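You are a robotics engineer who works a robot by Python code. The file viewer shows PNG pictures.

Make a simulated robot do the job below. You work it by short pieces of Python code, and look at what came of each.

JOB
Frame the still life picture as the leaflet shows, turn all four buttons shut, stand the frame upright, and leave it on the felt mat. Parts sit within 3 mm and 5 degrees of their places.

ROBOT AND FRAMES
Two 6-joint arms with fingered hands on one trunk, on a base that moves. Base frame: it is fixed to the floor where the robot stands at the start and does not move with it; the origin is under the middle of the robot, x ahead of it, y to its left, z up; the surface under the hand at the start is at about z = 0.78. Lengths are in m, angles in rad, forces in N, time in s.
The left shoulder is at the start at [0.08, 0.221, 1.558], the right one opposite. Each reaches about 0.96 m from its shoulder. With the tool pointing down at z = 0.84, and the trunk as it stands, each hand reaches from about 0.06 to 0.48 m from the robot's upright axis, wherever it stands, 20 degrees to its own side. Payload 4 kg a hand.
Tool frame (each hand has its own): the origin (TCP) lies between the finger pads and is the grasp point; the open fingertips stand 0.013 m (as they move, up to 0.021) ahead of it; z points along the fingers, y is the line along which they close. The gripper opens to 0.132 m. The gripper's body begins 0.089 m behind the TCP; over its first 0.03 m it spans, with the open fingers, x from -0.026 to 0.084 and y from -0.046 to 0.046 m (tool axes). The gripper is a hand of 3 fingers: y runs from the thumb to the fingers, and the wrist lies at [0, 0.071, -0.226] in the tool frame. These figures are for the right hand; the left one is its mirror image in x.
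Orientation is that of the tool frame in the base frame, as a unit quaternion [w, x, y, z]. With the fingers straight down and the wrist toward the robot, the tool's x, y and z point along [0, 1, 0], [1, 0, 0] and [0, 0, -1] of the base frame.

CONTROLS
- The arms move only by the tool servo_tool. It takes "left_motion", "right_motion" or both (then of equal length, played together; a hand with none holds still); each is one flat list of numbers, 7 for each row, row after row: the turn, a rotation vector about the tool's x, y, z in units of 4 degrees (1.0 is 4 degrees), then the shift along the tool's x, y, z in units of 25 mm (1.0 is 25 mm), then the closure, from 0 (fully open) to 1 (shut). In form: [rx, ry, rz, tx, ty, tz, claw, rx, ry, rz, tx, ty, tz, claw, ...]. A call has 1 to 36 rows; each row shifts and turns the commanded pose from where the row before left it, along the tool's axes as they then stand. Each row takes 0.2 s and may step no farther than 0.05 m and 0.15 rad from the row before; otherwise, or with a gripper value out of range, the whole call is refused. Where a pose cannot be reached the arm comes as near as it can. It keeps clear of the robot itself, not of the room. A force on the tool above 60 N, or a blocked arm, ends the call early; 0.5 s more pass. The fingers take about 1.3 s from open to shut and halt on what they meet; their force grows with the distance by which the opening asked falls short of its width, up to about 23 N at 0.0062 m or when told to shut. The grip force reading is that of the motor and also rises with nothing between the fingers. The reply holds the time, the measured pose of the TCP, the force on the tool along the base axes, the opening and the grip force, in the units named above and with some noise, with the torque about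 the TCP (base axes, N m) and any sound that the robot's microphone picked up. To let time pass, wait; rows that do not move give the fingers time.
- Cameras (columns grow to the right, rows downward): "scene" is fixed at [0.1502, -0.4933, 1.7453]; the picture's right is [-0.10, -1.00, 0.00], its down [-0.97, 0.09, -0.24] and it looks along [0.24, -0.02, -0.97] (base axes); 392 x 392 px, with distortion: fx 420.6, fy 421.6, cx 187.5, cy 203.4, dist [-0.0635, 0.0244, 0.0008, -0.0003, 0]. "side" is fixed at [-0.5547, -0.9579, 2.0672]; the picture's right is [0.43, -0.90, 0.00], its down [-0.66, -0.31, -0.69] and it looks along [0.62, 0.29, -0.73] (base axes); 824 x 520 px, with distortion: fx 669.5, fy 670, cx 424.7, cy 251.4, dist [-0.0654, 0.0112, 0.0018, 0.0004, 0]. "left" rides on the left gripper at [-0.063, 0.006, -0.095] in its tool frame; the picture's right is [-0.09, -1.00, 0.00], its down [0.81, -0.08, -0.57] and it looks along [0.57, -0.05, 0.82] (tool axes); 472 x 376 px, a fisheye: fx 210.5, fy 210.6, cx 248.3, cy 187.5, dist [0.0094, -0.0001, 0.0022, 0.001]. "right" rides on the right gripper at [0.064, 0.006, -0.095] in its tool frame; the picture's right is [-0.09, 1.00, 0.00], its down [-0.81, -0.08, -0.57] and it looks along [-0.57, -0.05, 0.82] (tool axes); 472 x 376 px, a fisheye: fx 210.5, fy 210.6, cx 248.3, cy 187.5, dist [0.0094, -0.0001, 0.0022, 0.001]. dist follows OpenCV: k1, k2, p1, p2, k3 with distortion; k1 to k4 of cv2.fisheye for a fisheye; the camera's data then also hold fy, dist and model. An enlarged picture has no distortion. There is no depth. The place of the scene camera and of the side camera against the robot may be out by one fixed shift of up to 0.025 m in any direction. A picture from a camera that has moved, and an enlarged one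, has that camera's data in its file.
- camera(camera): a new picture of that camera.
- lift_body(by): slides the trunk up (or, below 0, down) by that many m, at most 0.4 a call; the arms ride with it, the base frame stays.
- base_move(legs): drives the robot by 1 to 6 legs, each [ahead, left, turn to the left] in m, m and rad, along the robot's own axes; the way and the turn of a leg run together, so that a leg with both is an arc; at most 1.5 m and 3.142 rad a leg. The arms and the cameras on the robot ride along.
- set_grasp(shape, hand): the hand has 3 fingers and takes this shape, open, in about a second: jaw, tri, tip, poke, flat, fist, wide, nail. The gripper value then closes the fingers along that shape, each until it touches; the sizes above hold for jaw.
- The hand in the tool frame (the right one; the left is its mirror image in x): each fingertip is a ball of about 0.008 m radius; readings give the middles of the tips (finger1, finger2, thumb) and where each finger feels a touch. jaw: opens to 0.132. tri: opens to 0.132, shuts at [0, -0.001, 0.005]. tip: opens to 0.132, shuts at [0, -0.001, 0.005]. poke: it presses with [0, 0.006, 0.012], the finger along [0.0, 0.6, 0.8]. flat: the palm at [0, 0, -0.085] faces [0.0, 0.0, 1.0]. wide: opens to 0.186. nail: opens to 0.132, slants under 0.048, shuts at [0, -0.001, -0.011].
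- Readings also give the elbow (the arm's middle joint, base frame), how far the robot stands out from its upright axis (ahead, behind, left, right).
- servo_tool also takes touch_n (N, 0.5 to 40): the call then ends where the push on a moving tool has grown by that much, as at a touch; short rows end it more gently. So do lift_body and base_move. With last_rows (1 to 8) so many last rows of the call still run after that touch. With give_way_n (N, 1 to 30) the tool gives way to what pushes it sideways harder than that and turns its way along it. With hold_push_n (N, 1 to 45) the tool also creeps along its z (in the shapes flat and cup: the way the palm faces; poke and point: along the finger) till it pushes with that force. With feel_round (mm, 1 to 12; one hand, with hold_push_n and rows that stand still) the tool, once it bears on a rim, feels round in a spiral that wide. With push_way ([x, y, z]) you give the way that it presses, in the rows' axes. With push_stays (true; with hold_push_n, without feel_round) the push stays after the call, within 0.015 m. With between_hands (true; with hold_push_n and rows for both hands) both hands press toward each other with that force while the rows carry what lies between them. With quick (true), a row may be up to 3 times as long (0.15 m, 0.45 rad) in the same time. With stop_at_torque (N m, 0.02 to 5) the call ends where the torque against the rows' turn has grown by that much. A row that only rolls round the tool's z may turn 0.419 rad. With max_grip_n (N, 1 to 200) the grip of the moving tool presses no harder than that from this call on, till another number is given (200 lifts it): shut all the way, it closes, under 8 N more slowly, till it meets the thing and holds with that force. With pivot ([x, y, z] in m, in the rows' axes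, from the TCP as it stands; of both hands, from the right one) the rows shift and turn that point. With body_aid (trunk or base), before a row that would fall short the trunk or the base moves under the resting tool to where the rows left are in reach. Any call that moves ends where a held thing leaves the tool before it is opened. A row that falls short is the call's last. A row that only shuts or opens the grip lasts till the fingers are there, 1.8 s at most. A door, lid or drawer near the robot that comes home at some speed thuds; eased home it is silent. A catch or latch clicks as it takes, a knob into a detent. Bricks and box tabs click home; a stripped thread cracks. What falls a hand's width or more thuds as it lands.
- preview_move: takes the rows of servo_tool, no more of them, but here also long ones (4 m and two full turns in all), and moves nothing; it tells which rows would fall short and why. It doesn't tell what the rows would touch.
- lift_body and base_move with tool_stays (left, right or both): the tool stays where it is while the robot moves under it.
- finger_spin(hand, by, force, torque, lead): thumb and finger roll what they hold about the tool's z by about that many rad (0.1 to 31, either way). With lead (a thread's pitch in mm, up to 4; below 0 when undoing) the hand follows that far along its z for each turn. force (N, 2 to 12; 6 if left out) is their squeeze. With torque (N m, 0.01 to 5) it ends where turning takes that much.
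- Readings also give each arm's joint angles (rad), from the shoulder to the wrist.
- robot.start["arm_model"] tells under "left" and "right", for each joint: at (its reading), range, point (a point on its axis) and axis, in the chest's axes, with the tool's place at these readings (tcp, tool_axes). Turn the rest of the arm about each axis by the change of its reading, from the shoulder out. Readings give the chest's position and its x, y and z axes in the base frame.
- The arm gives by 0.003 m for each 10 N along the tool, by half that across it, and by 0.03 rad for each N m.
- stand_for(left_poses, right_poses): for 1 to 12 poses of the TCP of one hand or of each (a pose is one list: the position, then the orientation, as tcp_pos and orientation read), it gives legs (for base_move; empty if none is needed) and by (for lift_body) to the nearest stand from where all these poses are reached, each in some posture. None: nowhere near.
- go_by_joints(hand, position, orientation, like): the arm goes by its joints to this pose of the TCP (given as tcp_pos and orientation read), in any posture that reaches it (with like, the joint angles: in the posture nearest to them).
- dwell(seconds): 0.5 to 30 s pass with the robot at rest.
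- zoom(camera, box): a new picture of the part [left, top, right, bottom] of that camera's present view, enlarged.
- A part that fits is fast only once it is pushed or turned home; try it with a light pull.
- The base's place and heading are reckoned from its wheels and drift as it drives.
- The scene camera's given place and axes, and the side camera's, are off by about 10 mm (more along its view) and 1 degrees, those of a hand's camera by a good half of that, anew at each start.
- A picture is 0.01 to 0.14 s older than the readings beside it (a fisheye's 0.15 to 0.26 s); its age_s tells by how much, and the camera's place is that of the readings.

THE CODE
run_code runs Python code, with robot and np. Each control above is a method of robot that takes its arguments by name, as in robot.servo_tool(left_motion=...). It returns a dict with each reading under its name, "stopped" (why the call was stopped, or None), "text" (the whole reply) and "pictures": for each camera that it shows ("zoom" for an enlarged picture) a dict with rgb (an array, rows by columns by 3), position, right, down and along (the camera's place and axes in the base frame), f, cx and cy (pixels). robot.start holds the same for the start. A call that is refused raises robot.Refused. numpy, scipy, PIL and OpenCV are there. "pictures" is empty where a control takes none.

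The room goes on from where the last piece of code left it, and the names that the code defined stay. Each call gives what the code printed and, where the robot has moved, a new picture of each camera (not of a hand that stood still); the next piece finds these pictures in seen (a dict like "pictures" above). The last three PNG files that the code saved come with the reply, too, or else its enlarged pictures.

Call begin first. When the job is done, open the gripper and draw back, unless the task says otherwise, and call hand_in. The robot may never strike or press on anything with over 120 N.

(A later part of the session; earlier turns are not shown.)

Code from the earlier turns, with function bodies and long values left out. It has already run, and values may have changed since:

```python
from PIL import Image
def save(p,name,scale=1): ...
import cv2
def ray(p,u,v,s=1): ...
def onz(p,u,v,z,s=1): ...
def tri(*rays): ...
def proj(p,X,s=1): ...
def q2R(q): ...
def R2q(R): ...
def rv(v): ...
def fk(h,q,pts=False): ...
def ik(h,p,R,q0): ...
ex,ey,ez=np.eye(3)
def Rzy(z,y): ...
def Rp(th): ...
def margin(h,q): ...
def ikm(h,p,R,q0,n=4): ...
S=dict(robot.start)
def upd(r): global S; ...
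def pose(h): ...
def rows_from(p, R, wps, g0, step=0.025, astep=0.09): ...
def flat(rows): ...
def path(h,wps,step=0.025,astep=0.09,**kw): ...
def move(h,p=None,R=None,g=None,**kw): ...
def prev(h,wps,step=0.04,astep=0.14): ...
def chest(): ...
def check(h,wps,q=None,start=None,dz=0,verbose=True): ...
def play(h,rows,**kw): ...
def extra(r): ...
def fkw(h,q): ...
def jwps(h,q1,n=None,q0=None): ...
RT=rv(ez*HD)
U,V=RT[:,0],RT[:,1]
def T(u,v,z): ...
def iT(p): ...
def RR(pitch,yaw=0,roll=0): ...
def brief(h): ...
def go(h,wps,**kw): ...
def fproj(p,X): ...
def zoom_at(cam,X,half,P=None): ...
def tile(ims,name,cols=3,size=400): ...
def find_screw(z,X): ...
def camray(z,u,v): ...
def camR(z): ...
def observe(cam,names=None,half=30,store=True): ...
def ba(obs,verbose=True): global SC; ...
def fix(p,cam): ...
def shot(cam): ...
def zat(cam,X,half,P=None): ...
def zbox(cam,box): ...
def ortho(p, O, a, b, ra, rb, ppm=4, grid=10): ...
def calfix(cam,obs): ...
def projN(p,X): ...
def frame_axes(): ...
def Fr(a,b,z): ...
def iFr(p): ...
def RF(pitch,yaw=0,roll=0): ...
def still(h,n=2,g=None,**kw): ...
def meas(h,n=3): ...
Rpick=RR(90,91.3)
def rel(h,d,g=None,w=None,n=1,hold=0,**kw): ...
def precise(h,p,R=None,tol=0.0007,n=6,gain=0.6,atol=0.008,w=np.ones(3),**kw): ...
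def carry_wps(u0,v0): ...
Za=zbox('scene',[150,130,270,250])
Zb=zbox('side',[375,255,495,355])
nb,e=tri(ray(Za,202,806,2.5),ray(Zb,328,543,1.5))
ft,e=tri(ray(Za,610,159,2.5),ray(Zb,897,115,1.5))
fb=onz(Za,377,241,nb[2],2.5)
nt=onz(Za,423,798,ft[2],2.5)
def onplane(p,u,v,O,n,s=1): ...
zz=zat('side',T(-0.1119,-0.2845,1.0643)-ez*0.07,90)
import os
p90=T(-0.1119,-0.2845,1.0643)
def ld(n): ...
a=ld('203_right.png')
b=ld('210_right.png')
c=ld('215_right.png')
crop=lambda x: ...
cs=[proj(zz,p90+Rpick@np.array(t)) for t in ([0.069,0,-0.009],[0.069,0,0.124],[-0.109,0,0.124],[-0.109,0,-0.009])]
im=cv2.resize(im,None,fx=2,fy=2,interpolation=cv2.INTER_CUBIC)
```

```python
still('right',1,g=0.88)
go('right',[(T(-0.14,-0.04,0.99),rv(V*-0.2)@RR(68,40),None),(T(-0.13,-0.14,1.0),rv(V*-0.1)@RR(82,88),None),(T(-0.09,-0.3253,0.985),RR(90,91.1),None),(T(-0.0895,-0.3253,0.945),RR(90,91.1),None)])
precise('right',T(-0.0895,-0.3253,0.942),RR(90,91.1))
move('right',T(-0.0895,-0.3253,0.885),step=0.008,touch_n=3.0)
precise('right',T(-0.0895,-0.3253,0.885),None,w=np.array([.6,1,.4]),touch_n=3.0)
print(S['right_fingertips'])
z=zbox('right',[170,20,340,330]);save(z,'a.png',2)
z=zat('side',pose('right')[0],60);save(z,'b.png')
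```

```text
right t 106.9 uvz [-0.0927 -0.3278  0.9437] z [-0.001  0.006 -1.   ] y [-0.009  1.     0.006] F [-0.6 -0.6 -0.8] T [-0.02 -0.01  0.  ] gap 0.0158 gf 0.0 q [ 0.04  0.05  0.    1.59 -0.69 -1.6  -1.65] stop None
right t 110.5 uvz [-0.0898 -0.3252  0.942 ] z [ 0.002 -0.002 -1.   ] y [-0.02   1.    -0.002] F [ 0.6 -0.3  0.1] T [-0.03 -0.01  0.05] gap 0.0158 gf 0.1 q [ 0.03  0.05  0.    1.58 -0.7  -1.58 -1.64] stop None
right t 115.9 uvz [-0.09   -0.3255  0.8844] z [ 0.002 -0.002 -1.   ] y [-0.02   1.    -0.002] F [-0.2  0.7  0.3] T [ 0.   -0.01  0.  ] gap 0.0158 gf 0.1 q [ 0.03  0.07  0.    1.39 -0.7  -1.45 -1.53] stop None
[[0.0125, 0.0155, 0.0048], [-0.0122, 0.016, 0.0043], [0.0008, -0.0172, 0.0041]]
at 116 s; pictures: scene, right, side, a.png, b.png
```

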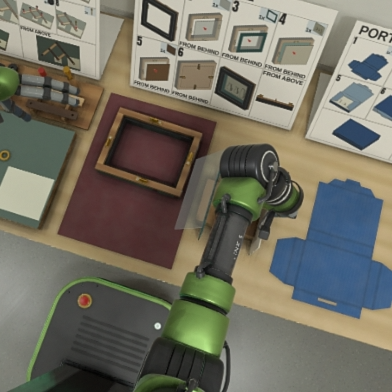

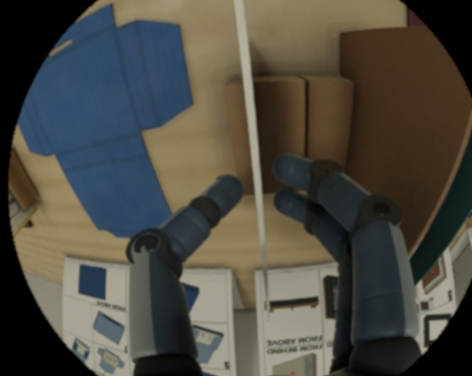

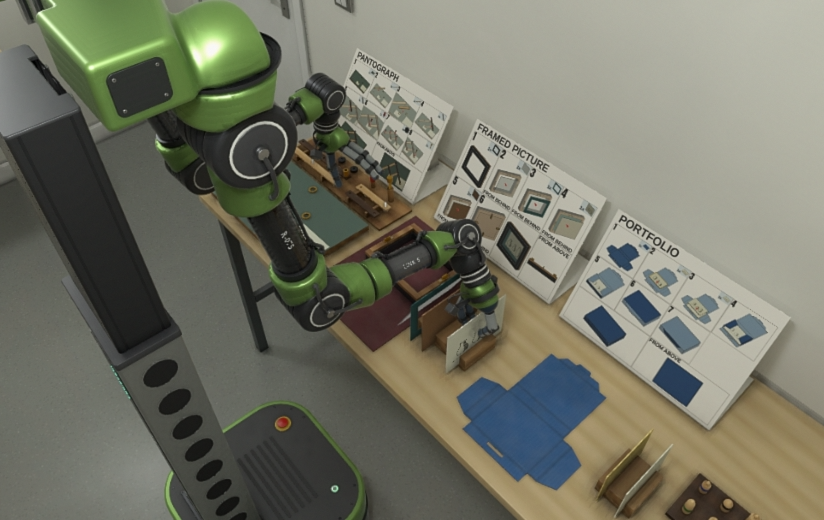

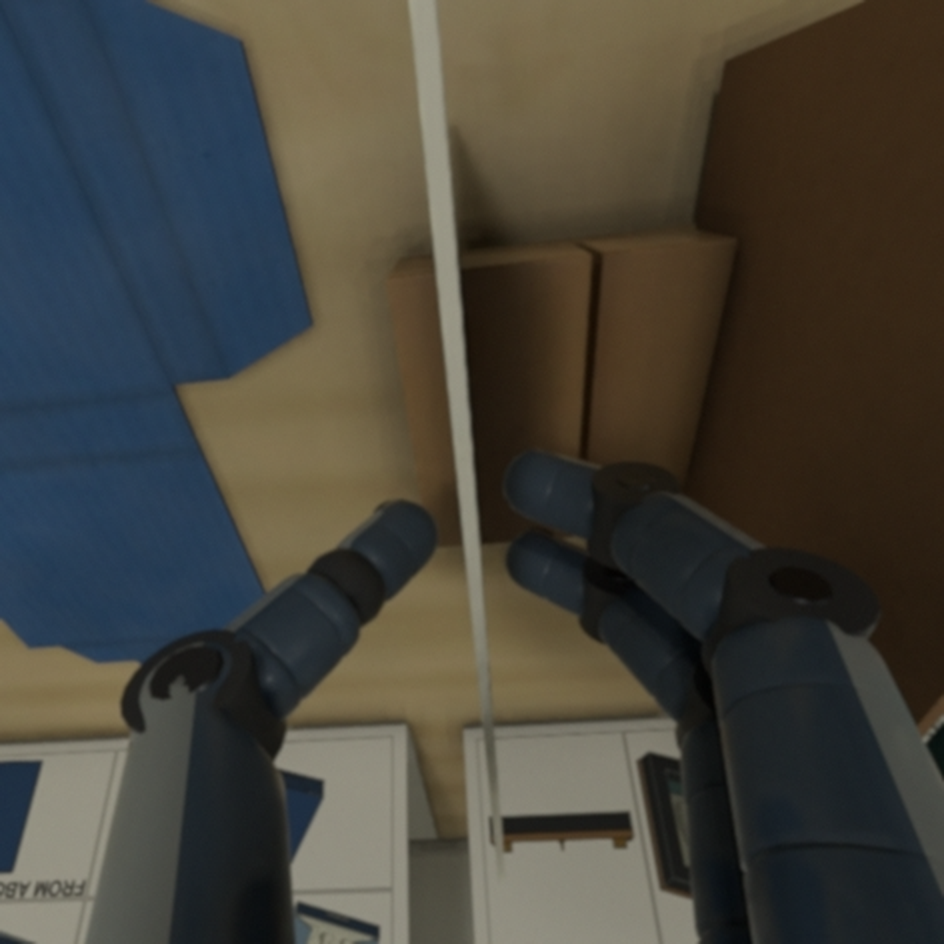

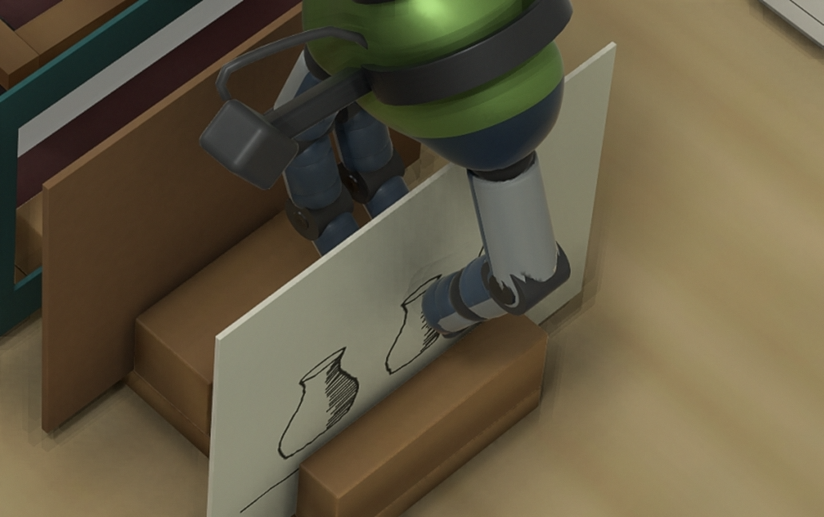

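```python
def tips(h): print('   gap',S[h+'_finger_gap'],'gf',S[h+'_grasp_force'],'tips',S[h+'_fingertips'],'touch',S.get(h+'_touch'),'t',S['clock'])
def upd(r):
    for k in ('left_touch','right_touch','left_mean force','right_mean force'): S.pop(k,None)
    for k,v in r.items():
        if k!='pictures': S[k]=v
    return r
still('right',1,g=1.0,max_grip_n=8);tips('right')
for i in range(3): still('right',3);tips('right')
rel('right',ez*0.008,n=2,hold=2);tips('right');brief('right')
bx=[435,285,515,380]
A0=zbox('side',bx)
upd(robot.dwell(seconds=15));tips('right');print(S.get('right_mean force'))
A1=zbox('side',bx)
ov=np.dstack([A0['rgb'][...,1],A1['rgb'][...,1],A1['rgb'][...,1]])
Image.fromarray(ov.astype(np.uint8)).resize((1236,775)).save('a.png')
```

```text
gap 0.0 gf 8.0 tips [[0.0123, 0.0086, 0.0053], [-0.0123, 0.0082, 0.0048], [0.0011, -0.0084, 0.0055]] touch [[0.0119, 0.0019, 0.0055], [-0.0122, 0.0016, 0.0049], [-0.0002, -0.0012, 0.0053]] t 117.1
   gap 0.0 gf 7.2 tips [[0.0123, 0.0086, 0.0053], [-0.0127, 0.0082, 0.0055], [-0.0004, -0.0066, 0.0042]] touch [[0.0119, 0.002, 0.0055], [-0.0114, 0.0024, 0.0055], [0.0004, 0.0005, 0.0038]] t 117.8
   gap 0.0 gf 8.0 tips [[0.0123, 0.0086, 0.0053], [-0.0127, 0.0082, 0.0055], [-0.0004, -0.0066, 0.0042]] touch [[0.0123, 0.0017, 0.0042], [-0.0113, 0.0019, 0.006], [0.0005, 0.0004, 0.0046]] t 118.5
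   gap 0.0 gf 8.5 tips [[0.0123, 0.0086, 0.0053], [-0.0127, 0.0082, 0.0055], [-0.0004, -0.0066, 0.0042]] touch [[0.0122, 0.0022, 0.005], [-0.0122, 0.002, 0.0057], [-0.0003, 0.0002, 0.0041]] t 119.2
   gap 0.0 gf 8.2 tips [[0.0123, 0.0086, 0.0053], [-0.0127, 0.0082, 0.0055], [-0.0004, -0.0066, 0.0042]] touch [[0.013, 0.002, 0.0047], [-0.0109, 0.002, 0.0065], [-0.0008, -0.001, 0.0039]] t 120.1
right t 120.1 uvz [-0.0894 -0.3264  0.8923] z [ 0.002 -0.002 -1.   ] y [-0.02   1.    -0.002] F [-0.2  0.  -0.3] T [ 0.01  0.02 -0.01] gap 0.0 gf 8.2 q [ 0.03  0.07  0.    1.41 -0.7  -1.47 -1.55] stop None
   gap 0.0 gf 8.2 tips [[0.0123, 0.0086, 0.0053], [-0.0127, 0.0076, 0.0052], [-0.0004, -0.0066, 0.0042]] touch [[0.0119, 0.0017, 0.0047], [-0.0108, 0.0021, 0.0052], [-0.0007, 0.0004, 0.0039]] t 135.1
[0.01, 0.11, -0.37]
at 135 s; pictures: scene, right, side, a.png
```

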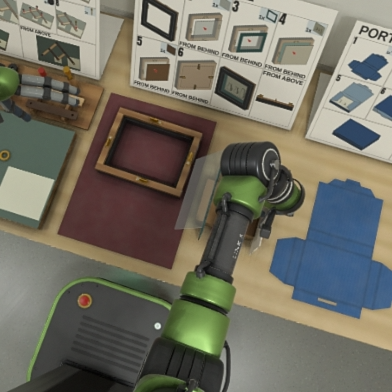

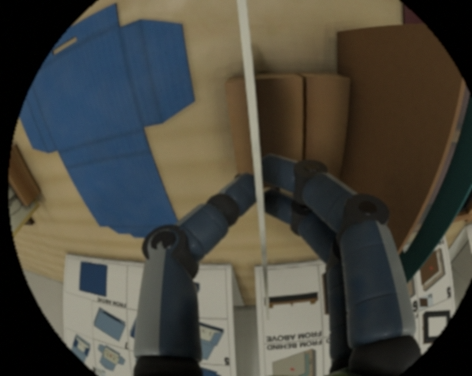

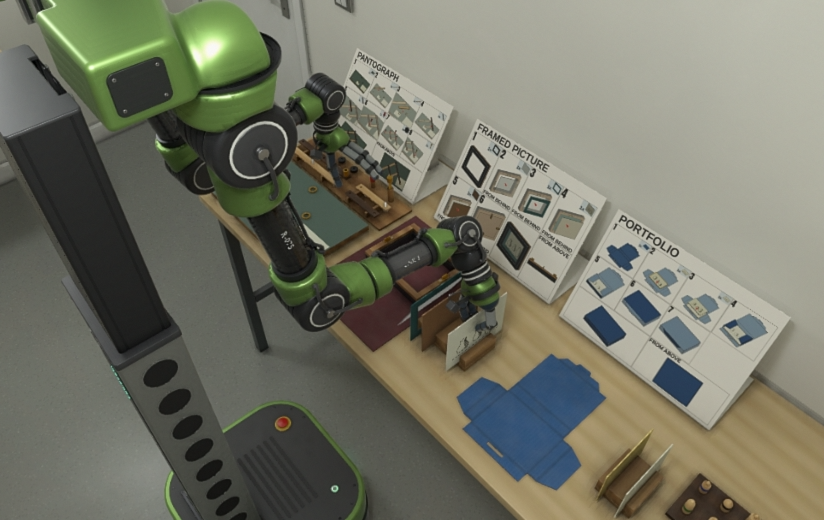

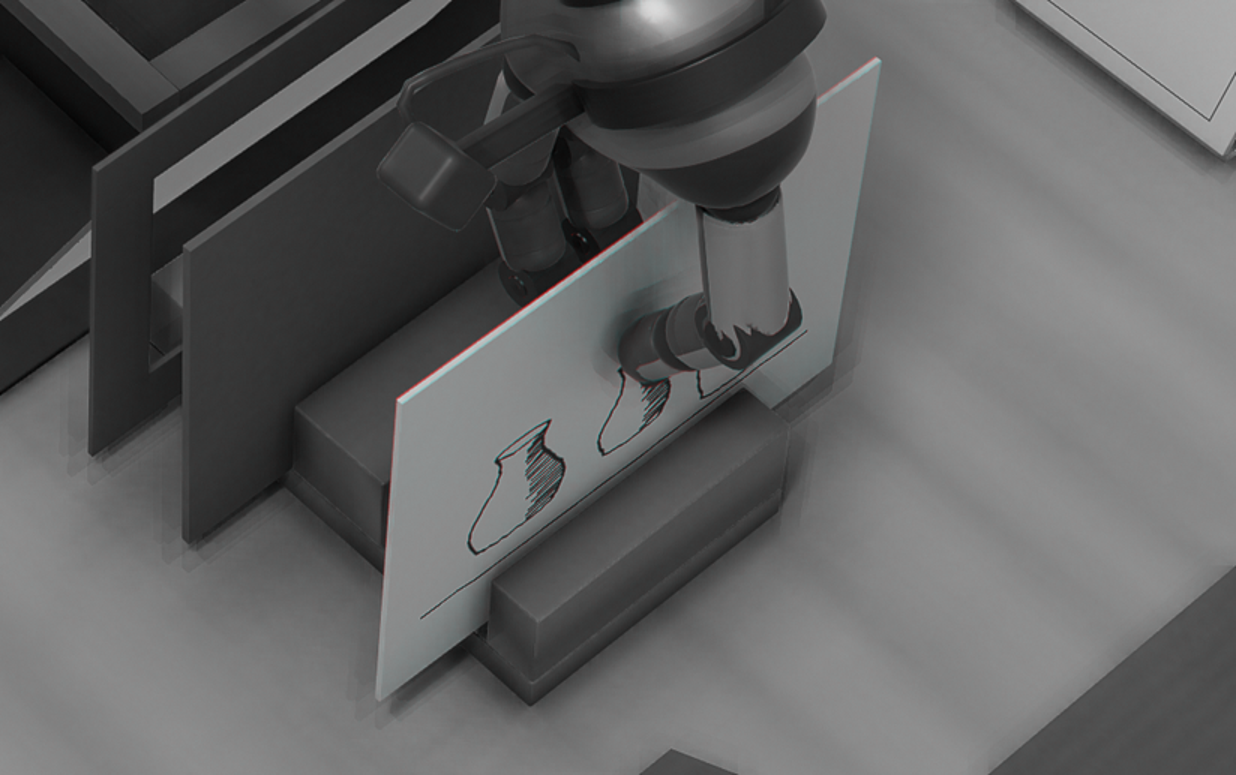

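```python
rel('right',-ez*0.0078,n=3,hold=1);brief('right')
still('right',1,g=0.88);still('right',2);tips('right')
go('right',[(T(-0.09,-0.3255,0.96),RR(90,91.1),None),(T(-0.09,-0.3255,1.0),RR(90,91.1),None)],step=0.012)
NB=T(-0.1717,-0.1461,0.7811); E1=RT@np.array([0.9997,0.023,0]); E1/=np.linalg.norm(E1); EL=np.cross(ez,E1)
def gl_axes(lean):
    a=np.radians(lean); return E1, np.cos(a)*ez-np.sin(a)*EL, np.cos(a)*EL+np.sin(a)*ez
def lpose(lean,s,d,tilt=15,mis=6,off=0.0,NB=NB):
    e1,e2,n=gl_axes(lean); t=np.radians(tilt)
    R=Rzy(np.cos(t)*e1-np.sin(t)*e2,n); R=R@rv(ex*np.radians(mis))
    tip=NB+e1*d+e2*s+n*off
    return tip-R[:,2]*0.0045,R
p,R=lpose(27.5,0.036,0.015);print(iT(p),RT.T@R)
for dz in (0,-0.06,-0.12,-0.18):
    C,A=chest();C=C+dz*ez;print(dz)
    for pp,R in [lpose(27.5,0.036,-0.04),lpose(27.5,0.036,0.015),lpose(0,0.036,0.015),lpose(0,0.036,0.015,NB=NB-0.09*E1)]:
        q,e=ikm('left',A.T@(pp-C),A.T@R,[-1.1,0,0,1.0,0.5,-1.0,1.0]);print('  L',q.round(2),round(e,4))
    for pp in [T(-0.083,-0.145,0.95),T(-0.083,-0.145,0.88),T(-0.173,-0.145,0.95)]:
        q,e=ikm('right',A.T@(pp-C),A.T@Rpick,[0,0.1,0,1.5,-0.7,-1.6,-1.5]);print('  R',q.round(2),round(e,4))
```

```text
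right t 136.1 uvz [-0.0914 -0.3259  0.8849] z [ 0.002 -0.002 -1.   ] y [-0.02   1.    -0.002] F [-0.6  0.6  1.8] T [ 0.01  0.04 -0.01] gap 0.0 gf 8.0 q [ 0.03  0.07  0.    1.39 -0.7  -1.45 -1.53] stop None
   gap 0.0175 gf 0.0 tips [[0.0121, 0.0161, 0.005], [-0.0117, 0.0158, 0.005], [0.0001, -0.0176, 0.004]] touch None t 137.9
right t 140.5 uvz [-0.0872 -0.3259  1.0008] z [-0.002  0.008 -1.   ] y [-0.021  1.     0.008] F [-0.  -0.7 -0.5] T [-0.04 -0.03  0.01] gap 0.0175 gf 0.1 q [ 0.03  0.06  0.    1.74 -0.7  -1.71 -1.76] stop None
[-0.1606 -0.1626  0.8143] [[-0.269   0.0804  0.9598]
 [ 0.4399  0.8967  0.0482]
 [-0.8568  0.4352 -0.2766]]
0
  L [-1.34  0.35  0.    0.21  1.05  0.67  0.83] 0.0031
  L [-1.18  0.37  0.    0.21  0.86  0.58  0.9 ] 0.009
  L [-1.11  0.29  0.    0.21  0.38  0.88  1.59] 0.0165
  L [-1.43  0.26  0.    0.21  0.75  1.01  1.45] 0.0087
  R [-0.39  0.17  0.    1.44 -0.67 -1.84 -1.32] 0.0
  R [-0.39  0.21  0.    1.19 -0.65 -1.67 -1.18] 0.0
  R [-0.48 -0.05  0.    1.71 -0.66 -1.93 -1.26] 0.0
-0.06
  L [-1.33 -0.01  0.    1.08 -1.28 -0.56  3.  ] 0.0194
  L [-1.17  0.04  0.    1.01 -1.35 -0.42  3.  ] 0.0153
  L [-1.12  0.03  0.    0.84  0.58  0.59  1.32] 0.0
  L [-1.44 -0.05  0.    0.92  1.01  0.76  1.04] 0.0
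  R [-0.39  0.18  0.    1.61 -0.71 -1.98 -1.43] 0.0
  R [-0.39  0.18  0.    1.41 -0.67 -1.82 -1.3 ] 0.0
  R [-0.46 -0.06  0.    1.87 -0.7  -2.01 -1.38] 0.0146
-0.12
  L [-1.35 -0.07  0.    1.29 -1.18 -0.63  2.87] 0.0
  L [-1.18 -0.03  0.    1.24 -1.14 -0.49  2.76] 0.0
  L [-1.12 -0.11  0.    1.22  0.87  0.41  1.  ] 0.0
  L [-1.44 -0.18  0.    1.28  1.25  0.67  0.73] 0.0
  R [-0.37  0.18  0.    1.75 -0.74 -2.01 -1.55] 0.0253
  R [-0.39  0.18  0.    1.59 -0.7  -1.95 -1.41] 0.0
  R [-0.43 -0.08  0.    2.03 -0.73 -2.01 -1.5 ] 0.0463
-0.18
  L [-1.35 -0.14  0.    1.54 -0.97 -0.72  2.6 ] 0.0
  L [-1.18 -0.1   0.    1.5  -0.87 -0.59  2.44] 0.0
  L [-1.12 -0.2   0.    1.49  1.32  0.32  0.52] 0.0
  L [-1.44 -0.26  0.    1.55  1.49  0.63  0.42] 0.0
  R [-0.35  0.18  0.    1.88 -0.78 -2.01 -1.67] 0.0573
  R [-0.37  0.18  0.    1.73 -0.74 -2.01 -1.53] 0.0198
  R [-0.4  -0.09  0.    2.17 -0.76 -2.01 -1.62] 0.0774
at 141 s; pictures: scene, right, side
```

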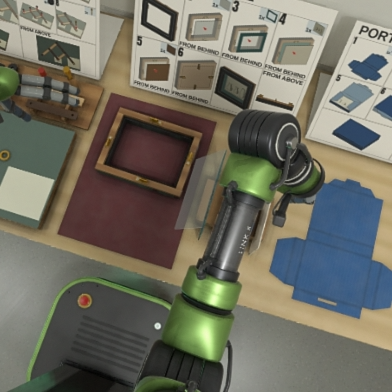

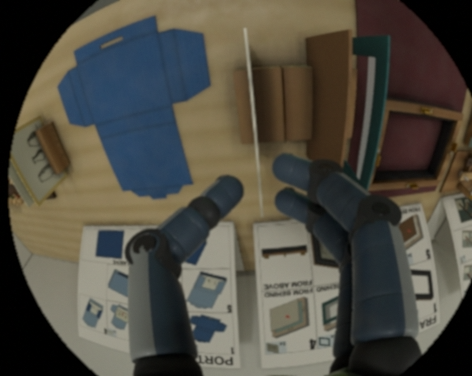

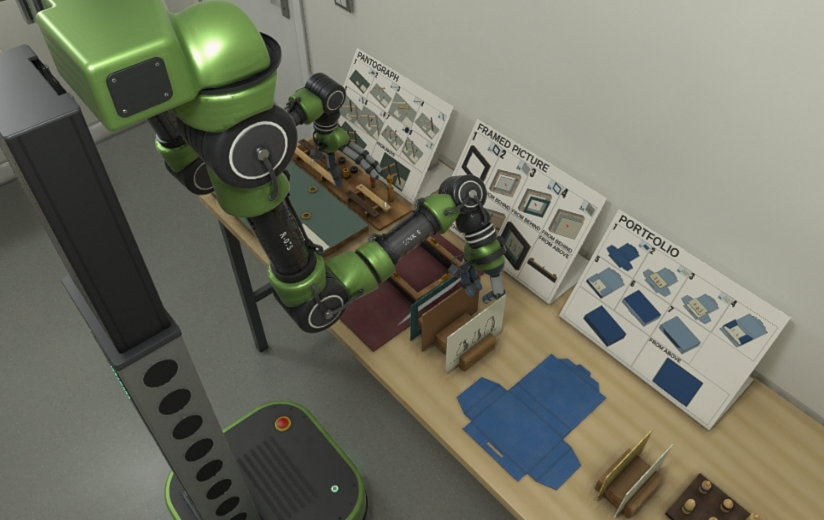

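```python
go('right',[(T(-0.09,-0.3255,1.04),RR(90,91.1),None)])
go('left',[(T(-0.14,0.14,0.99),RR(45,-45),None),(T(-0.24,0.08,0.98),RR(20,-20),0.9)])
p,R=lpose(27.5,0.036,-0.04); tgt=T(-0.27,-0.02,0.96)
C,A=chest(); q,e=ik('left',A.T@(tgt-C),A.T@R,[-1.3,0,0,1.2,1.7,0.55,0]);print(q,e)
q0=np.array(S['left_joint angles'])
for a in jwps('left',q,n=10): print(iT(a[0]),RT.T@a[1][:,2])
```

```text
right t 141.5 uvz [-0.0897 -0.3259  1.04  ] z [ 0.    -0.002 -1.   ] y [-0.021  1.    -0.002] F [ 0.5  0.6 -0.2] T [0.01 0.03 0.01] gap 0.0175 gf 0.1 q [ 0.03  0.07  0.    1.84 -0.72 -1.8  -1.83] stop None
left t 144.7 uvz [-0.2412  0.082   0.9791] z [ 0.883 -0.325 -0.338] y [ 0.318 -0.116  0.941] F [0.1 0.9 0.2] T [-0.02  0.02  0.03] gap 0.0176 gf 2.9 q [-0.57 -0.74  0.    2.02 -0.16 -0.77  0.3 ] stop None
[-1.464  -0.4866  0.      1.7012  1.9543  0.732  -0.2105] 2.156828640523155e-12
[-0.2494  0.0282  0.994 ] [ 0.8573 -0.4591 -0.2329]
[-0.2543 -0.0134  1.0145] [ 0.8376 -0.5333 -0.119 ]
[-0.2573 -0.0418  1.0361] [ 0.8342 -0.5514 -0.0134]
[-0.2572 -0.0582  1.0538] [ 0.8503 -0.5223  0.0655]
[-0.2539 -0.0647  1.0635] [ 0.8829 -0.458   0.1045]
[-0.2492 -0.0637  1.0627] [ 0.9236 -0.3708  0.0974]
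[-0.2456 -0.0576  1.0503] [ 0.9615 -0.2713  0.0455]
[-0.2462 -0.0479  1.0273] [ 0.9852 -0.1664 -0.0435]
[-0.2537 -0.0354  0.996 ] [ 0.986  -0.0596 -0.1562]
[-0.27 -0.02  0.96] [ 0.9598  0.0482 -0.2766]
at 145 s; pictures: scene, right, left, side
```

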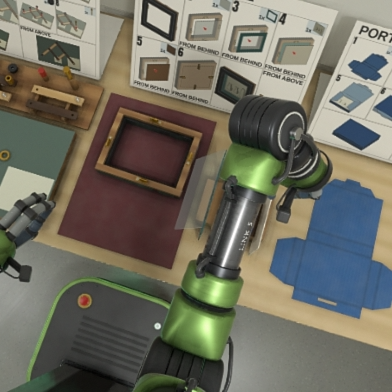

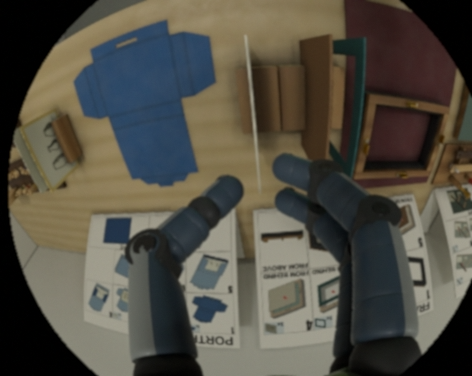

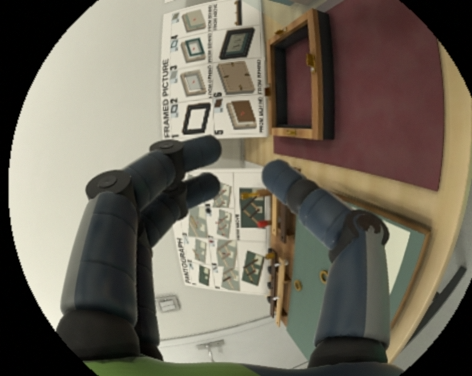

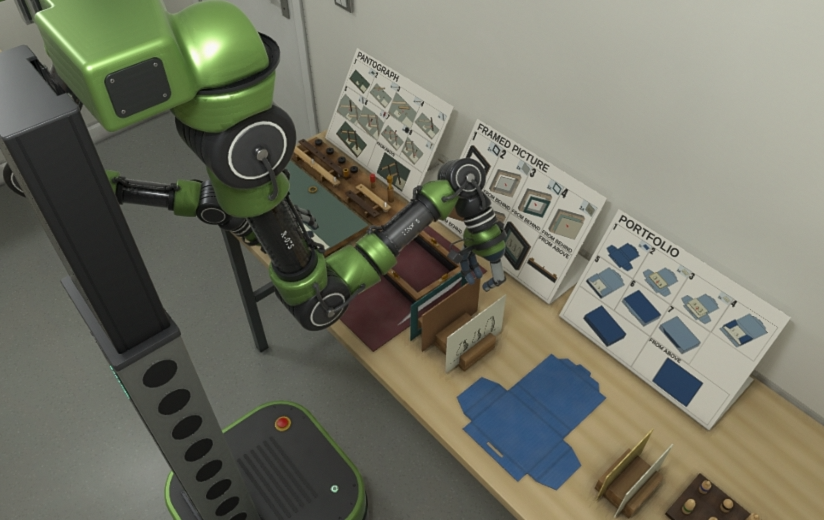

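```python
r=upd(robot.go_by_joints(hand='left',position=[float(x) for x in tgt],orientation=R2q(R),like=[float(x) for x in q]));print(extra(r));brief('left')
r=upd(robot.lift_body(by=-0.06));print(extra(r));brief('left');brief('right')
w=[lpose(27.5,0.06,-0.06)+(None,),lpose(27.5,0.036,-0.03)+(None,),lpose(27.5,0.036,0.015)+(None,),lpose(14,0.036,0.015)+(None,),lpose(-3,0.036,0.015)+(None,),lpose(-3,0.036,-0.05)+(None,)]
check('left',w)
```

```text
[]
left t 148.3 uvz [-0.2702 -0.0188  0.9612] z [ 0.959  0.051 -0.278] y [0.078 0.897 0.435] F [-0.   0.8 -0.2] T [ 0.02 -0.01  0.03] gap 0.0135 gf 0.0 q [-1.49 -0.49  0.    1.7   1.94  0.76 -0.19] stop None
[]
left t 149.6 uvz [-0.2706 -0.0206  0.9003] z [ 0.959  0.051 -0.278] y [0.078 0.897 0.435] F [ 0.8  0.1 -0.6] T [-0.01 -0.04 -0.02] gap 0.0135 gf 0.0 q [-1.49 -0.49  0.    1.7   1.95  0.76 -0.19] stop None
right t 149.6 uvz [-0.0902 -0.3246  0.9792] z [ 0.    -0.002 -1.   ] y [-0.021  1.    -0.002] F [-0.1  1.  -0.3] T [0.01 0.01 0.01] gap 0.0175 gf 0.0 q [ 0.03  0.08  0.    1.84 -0.72 -1.8  -1.83] stop None
  chk left [ 0.241 -0.495  0.836] [-1.41  0.01  0.    1.06  1.79  0.65 -0.02] err 0.0 margin 0.41 jump 0.16
  chk left [ 0.273 -0.496  0.814] [-1.32  0.05  0.    0.95  1.63  0.55  0.1 ] err 0.0 margin 0.55 jump 0.15
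  chk left [ 0.315 -0.513  0.814] [-1.19  0.09  0.    0.89  1.55  0.44  0.12] err 0.0 margin 0.62 jump 0.07
  chk left [ 0.318 -0.505  0.817] [-1.15  0.04  0.    0.9   1.02  0.44  0.76] err 0.0 margin 0.7 jump 0.33
  chk left [ 0.322 -0.495  0.818] [-1.11  0.03  0.    0.81  0.52  0.65  1.42] err 0.0 margin 0.74 jump 0.37
  chk left [ 0.262 -0.471  0.818] [-1.34 -0.03  0.    0.88  0.84  0.74  1.2 ] err 0.0 margin 0.53 jump 0.16
at 150 s; pictures: scene, right, left, side
```

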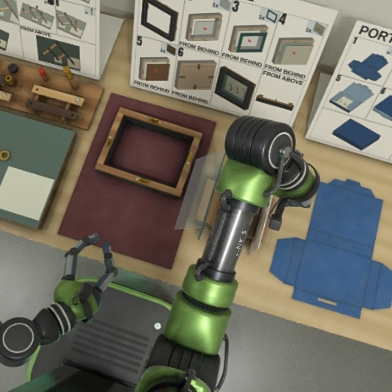

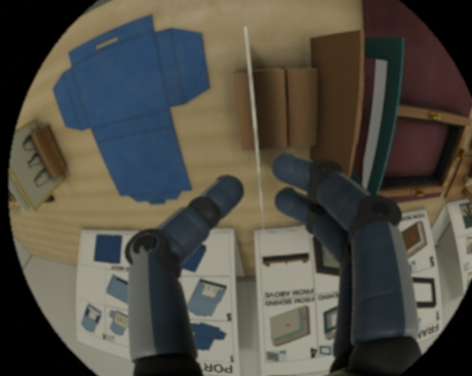

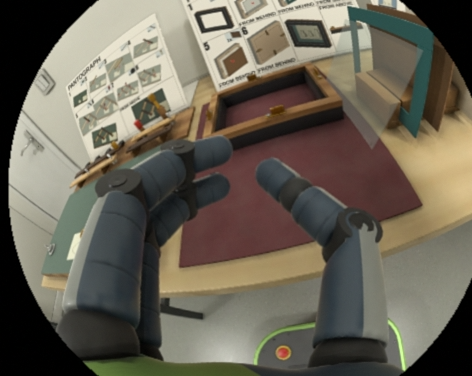

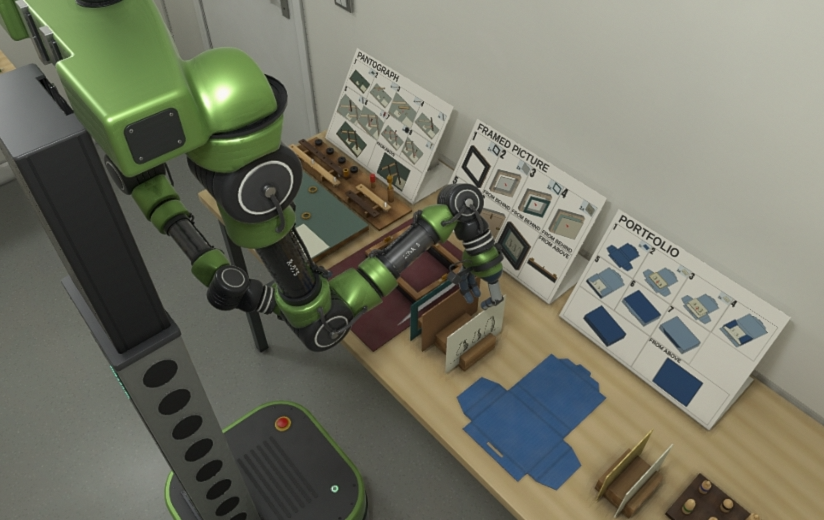

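```python
go('left',[lpose(27.5,0.07,-0.06)+(None,)],step=0.02)
p,R=lpose(27.5,0.042,-0.02,tilt=17)
move('left',p,R,step=0.006,touch_n=3.0);precise('left',p,R,touch_n=3.0)
tips('left')
z=zbox('left',[140,10,400,270]);save(z,'a.png',2)
z=zat('side',pose('left')[0],50);save(z,'b.png')
z=zbox('right',[320,0,440,120]);save(z,'c.png',1.5)
```

```text
left t 152.4 uvz [-0.2346 -0.1778  0.843 ] z [ 0.959  0.051 -0.278] y [0.078 0.897 0.435] F [-0.6  0.9  0.1] T [ 0.   -0.01  0.04] gap 0.0135 gf 0.0 q [-1.42 -0.    0.    1.11  1.83  0.66 -0.07] stop None
left t 157.6 uvz [-0.1959 -0.1657  0.8199] z [ 0.951  0.059 -0.304] y [0.081 0.901 0.426] F [ 1.1  0.3 -0.3] T [0.   0.   0.02] gap 0.0135 gf 0.0 q [-1.29  0.03  0.    1.01  1.73  0.53  0.01] stop None
   gap 0.0135 gf 0.0 tips [[-0.0121, 0.0134, 0.0049], [0.012, 0.014, 0.005], [0.0007, -0.0162, 0.0033]] touch None t 157.6
at 158 s; pictures: scene, left, side, a.png, b.png, c.png
```

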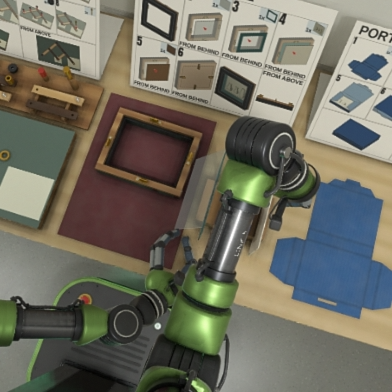

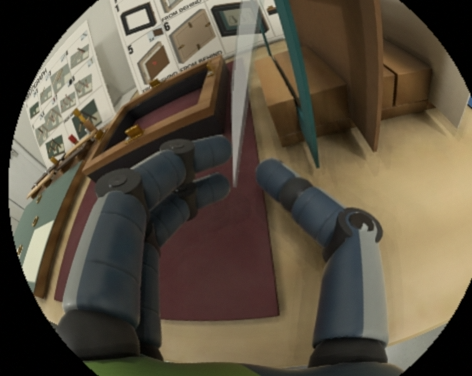

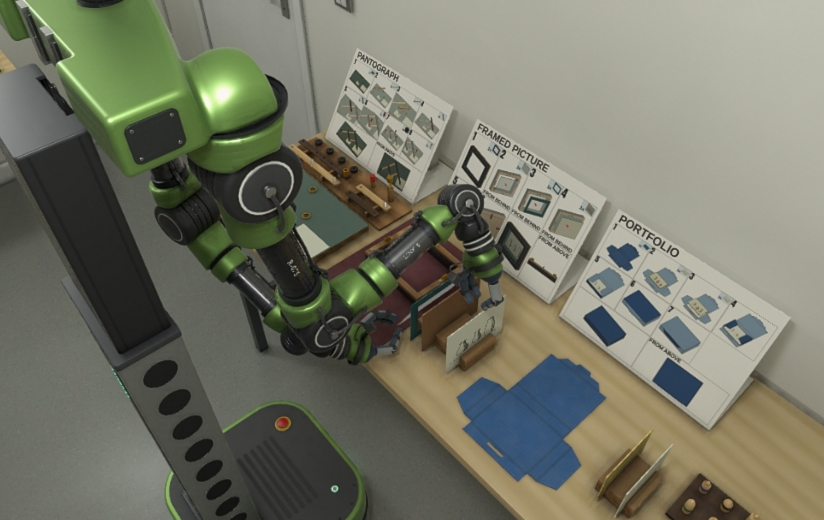

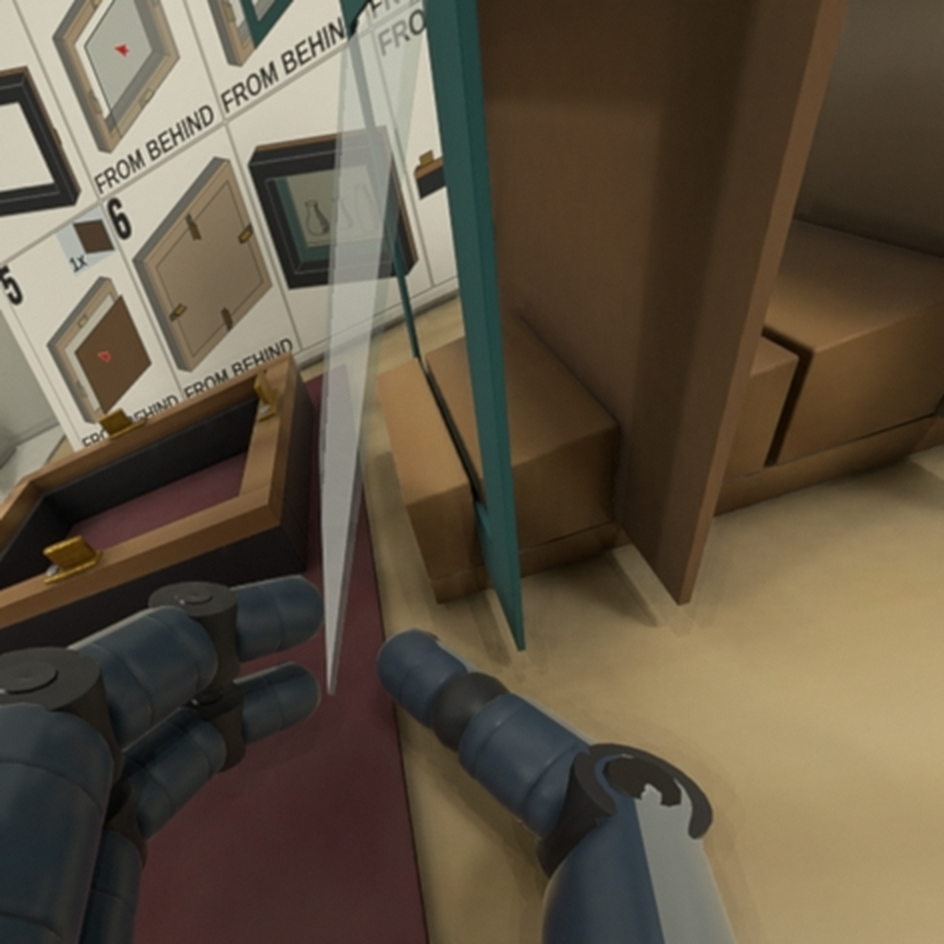

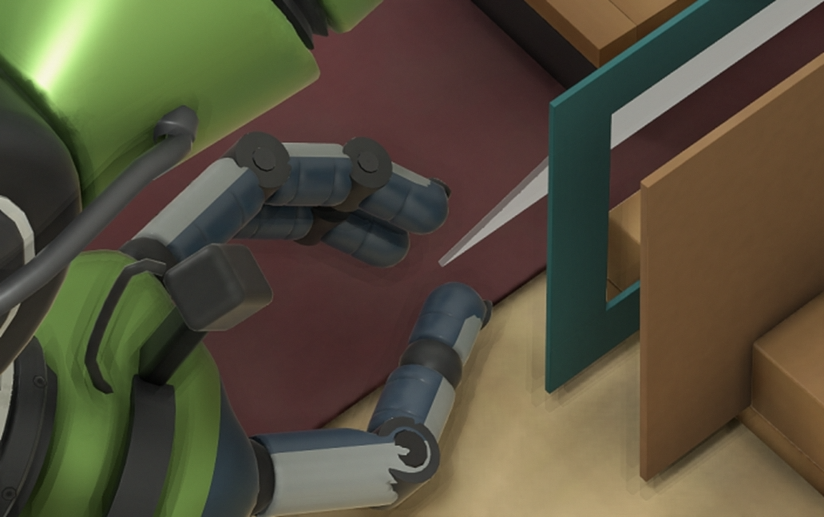

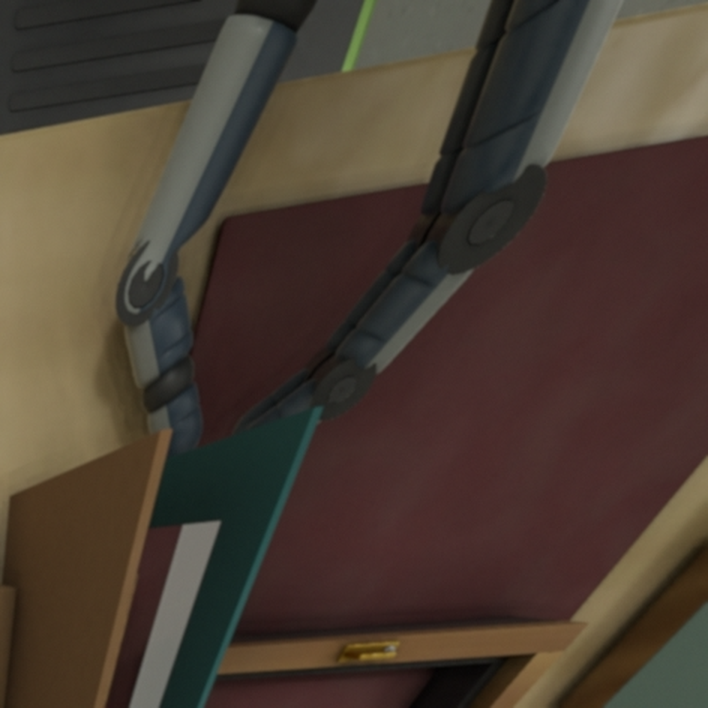

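```python
z=zbox('left',[140,10,400,270]);x=onz(z,332,694,0.781,2);e1,e2,n=gl_axes(27.5);print(iT(x),(x-NB)@n)
x=onz(z,324,420,0.781,2);print(iT(x))
p,R=lpose(27.5,0.036,0.017,tilt=17,off=0.003)
p1,_=lpose(27.5,0.037,-0.008,tilt=17,off=0.003)
move('left',p1,R,step=0.004,touch_n=2.0);brief('left')
move('left',p,R,step=0.004,touch_n=2.0);brief('left');tips('left')
pp,RR_=pose('left');print('offset n',(pp+RR_[:,2]*0.0045-NB)@n,'s',(pp+RR_[:,2]*0.0045-NB)@e2,'d',(pp+RR_[:,2]*0.0045-NB)@e1)
z=zbox('left',[170,70,370,270]);save(z,'a.png',2)
z=zat('side',pose('left')[0],50);save(z,'b.png')
```

```text
[-0.1686 -0.1474  0.781 ] -0.0012402744961224942
[ 0.0479 -0.1429  0.781 ]
left t 158.9 uvz [-0.185  -0.1616  0.8148] z [ 0.95   0.06  -0.308] y [0.084 0.896 0.436] F [ 0.2 -0.1  0.8] T [ 0.02 -0.02  0.01] gap 0.0135 gf 0.0 q [-1.25  0.04  0.    0.99  1.72  0.5   0.  ] stop None
left t 160.8 uvz [-0.1588 -0.159   0.818 ] z [ 0.95   0.066 -0.306] y [0.075 0.901 0.428] F [0.5 0.1 1.5] T [-0.    0.01  0.  ] gap 0.0135 gf 0.1 q [-1.18  0.06  0.    0.97  1.69  0.44 -0.  ] stop None
   gap 0.0135 gf 0.1 tips [[-0.0121, 0.0134, 0.0049], [0.012, 0.014, 0.005], [0.0007, -0.0162, 0.0033]] touch None t 160.8
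offset n 0.004902865363150165 s 0.03749809487792194 d 0.016887713190223586
at 161 s; pictures: scene, left, side, a.png, b.png
```

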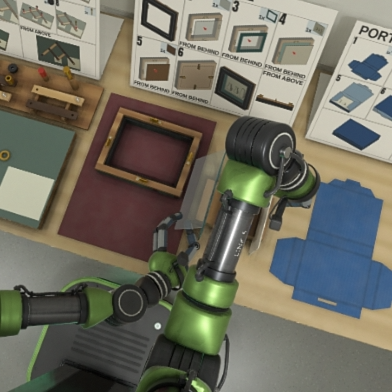

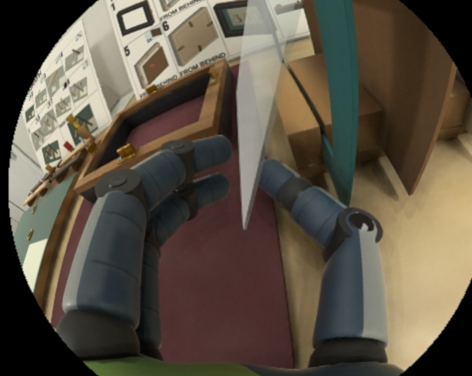

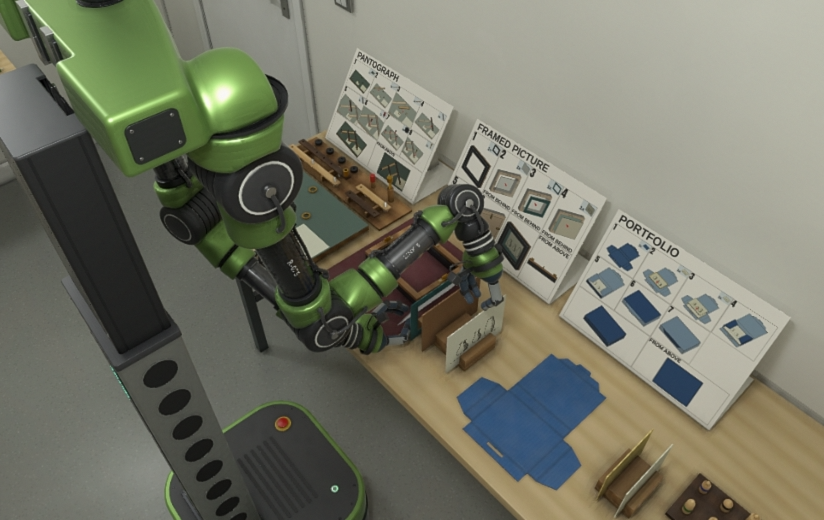

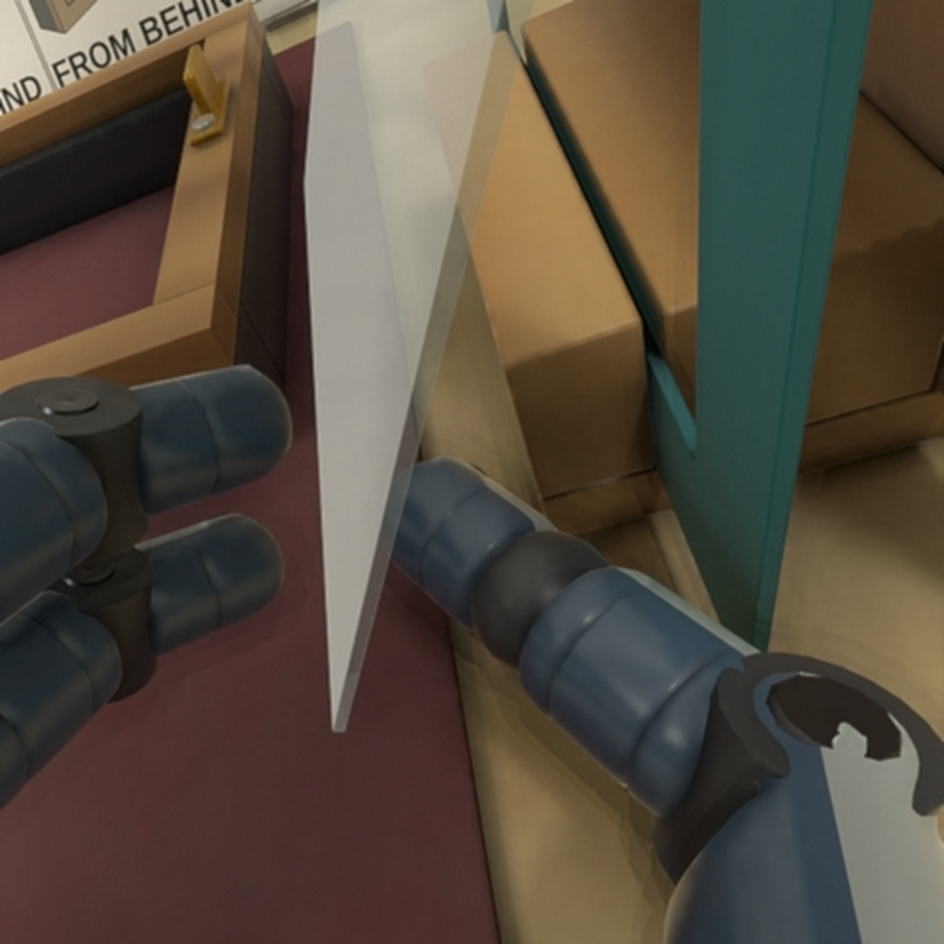

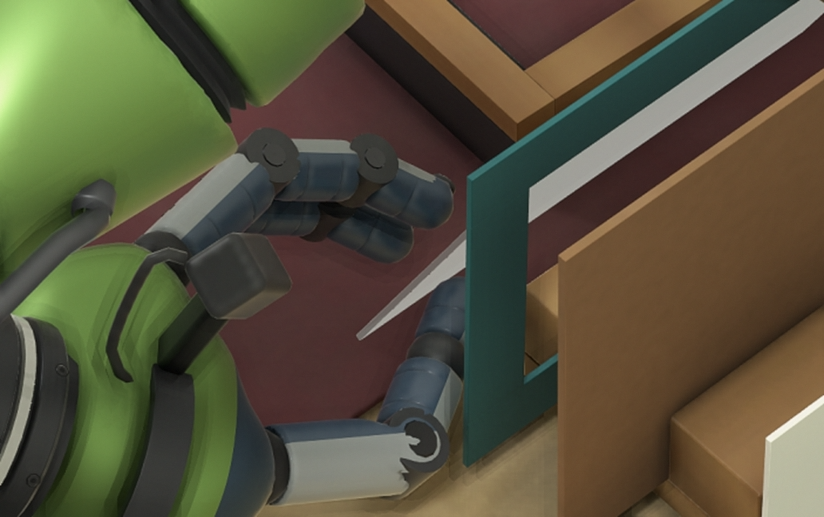

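```python
rel('left',e1*0.004-n*0.0005,n=2,g=0.925,touch_n=2.0);brief('left')
rel('left',-n*0.003,n=2,g=0.955);brief('left');tips('left')
still('left',1,g=1.0,max_grip_n=7);still('left',3);brief('left');tips('left');print(S.get('left_mean force'))
z=zbox('left',[170,70,370,270]);save(z,'a.png',2)
Za=zbox('scene',[150,130,270,250]);save(Za,'b.png',2.5)
```

```text
left t 161.8 uvz [-0.1538 -0.1609  0.8183] z [ 0.95   0.066 -0.306] y [0.075 0.901 0.428] F [0.3 0.  0.4] T [-0.02  0.02  0.  ] gap 0.0103 gf 0.0 q [-1.17  0.06  0.    0.96  1.68  0.44  0.  ] stop None
left t 162.7 uvz [-0.1523 -0.1624  0.8162] z [ 0.95   0.069 -0.305] y [0.073 0.899 0.431] F [-0.4  1.4  0.6] T [ 0.01  0.   -0.06] gap 0.0048 gf 0.1 q [-1.17  0.08  0.    0.94  1.66  0.44  0.02] stop None
   gap 0.0048 gf 0.1 tips [[-0.0121, 0.0112, 0.0059], [0.0114, 0.012, 0.0056], [-0.0002, -0.0122, 0.0038]] touch [None, [0.012, 0.0041, 0.0068], [-0.0054, -0.0439, -0.0282]] t 162.7
left t 164.5 uvz [-0.1518 -0.1626  0.8164] z [ 0.949  0.069 -0.306] y [0.072 0.901 0.428] F [0.5 1.8 1.4] T [ 0.   -0.05  0.03] gap 0.0025 gf 7.0 q [-1.17  0.08  0.    0.94  1.66  0.44  0.02] stop None
   gap 0.0025 gf 7.0 tips [[-0.0122, 0.0078, 0.0048], [0.0116, 0.0093, 0.0055], [0.0003, -0.0072, 0.003]] touch [[-0.0118, 0.0028, 0.0057], [0.0125, 0.0039, 0.0051], [0.0005, -0.0001, 0.0021]] t 164.5
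[0.98, 1.26, 1.27]
at 165 s; pictures: scene, left, side, a.png, b.png
```

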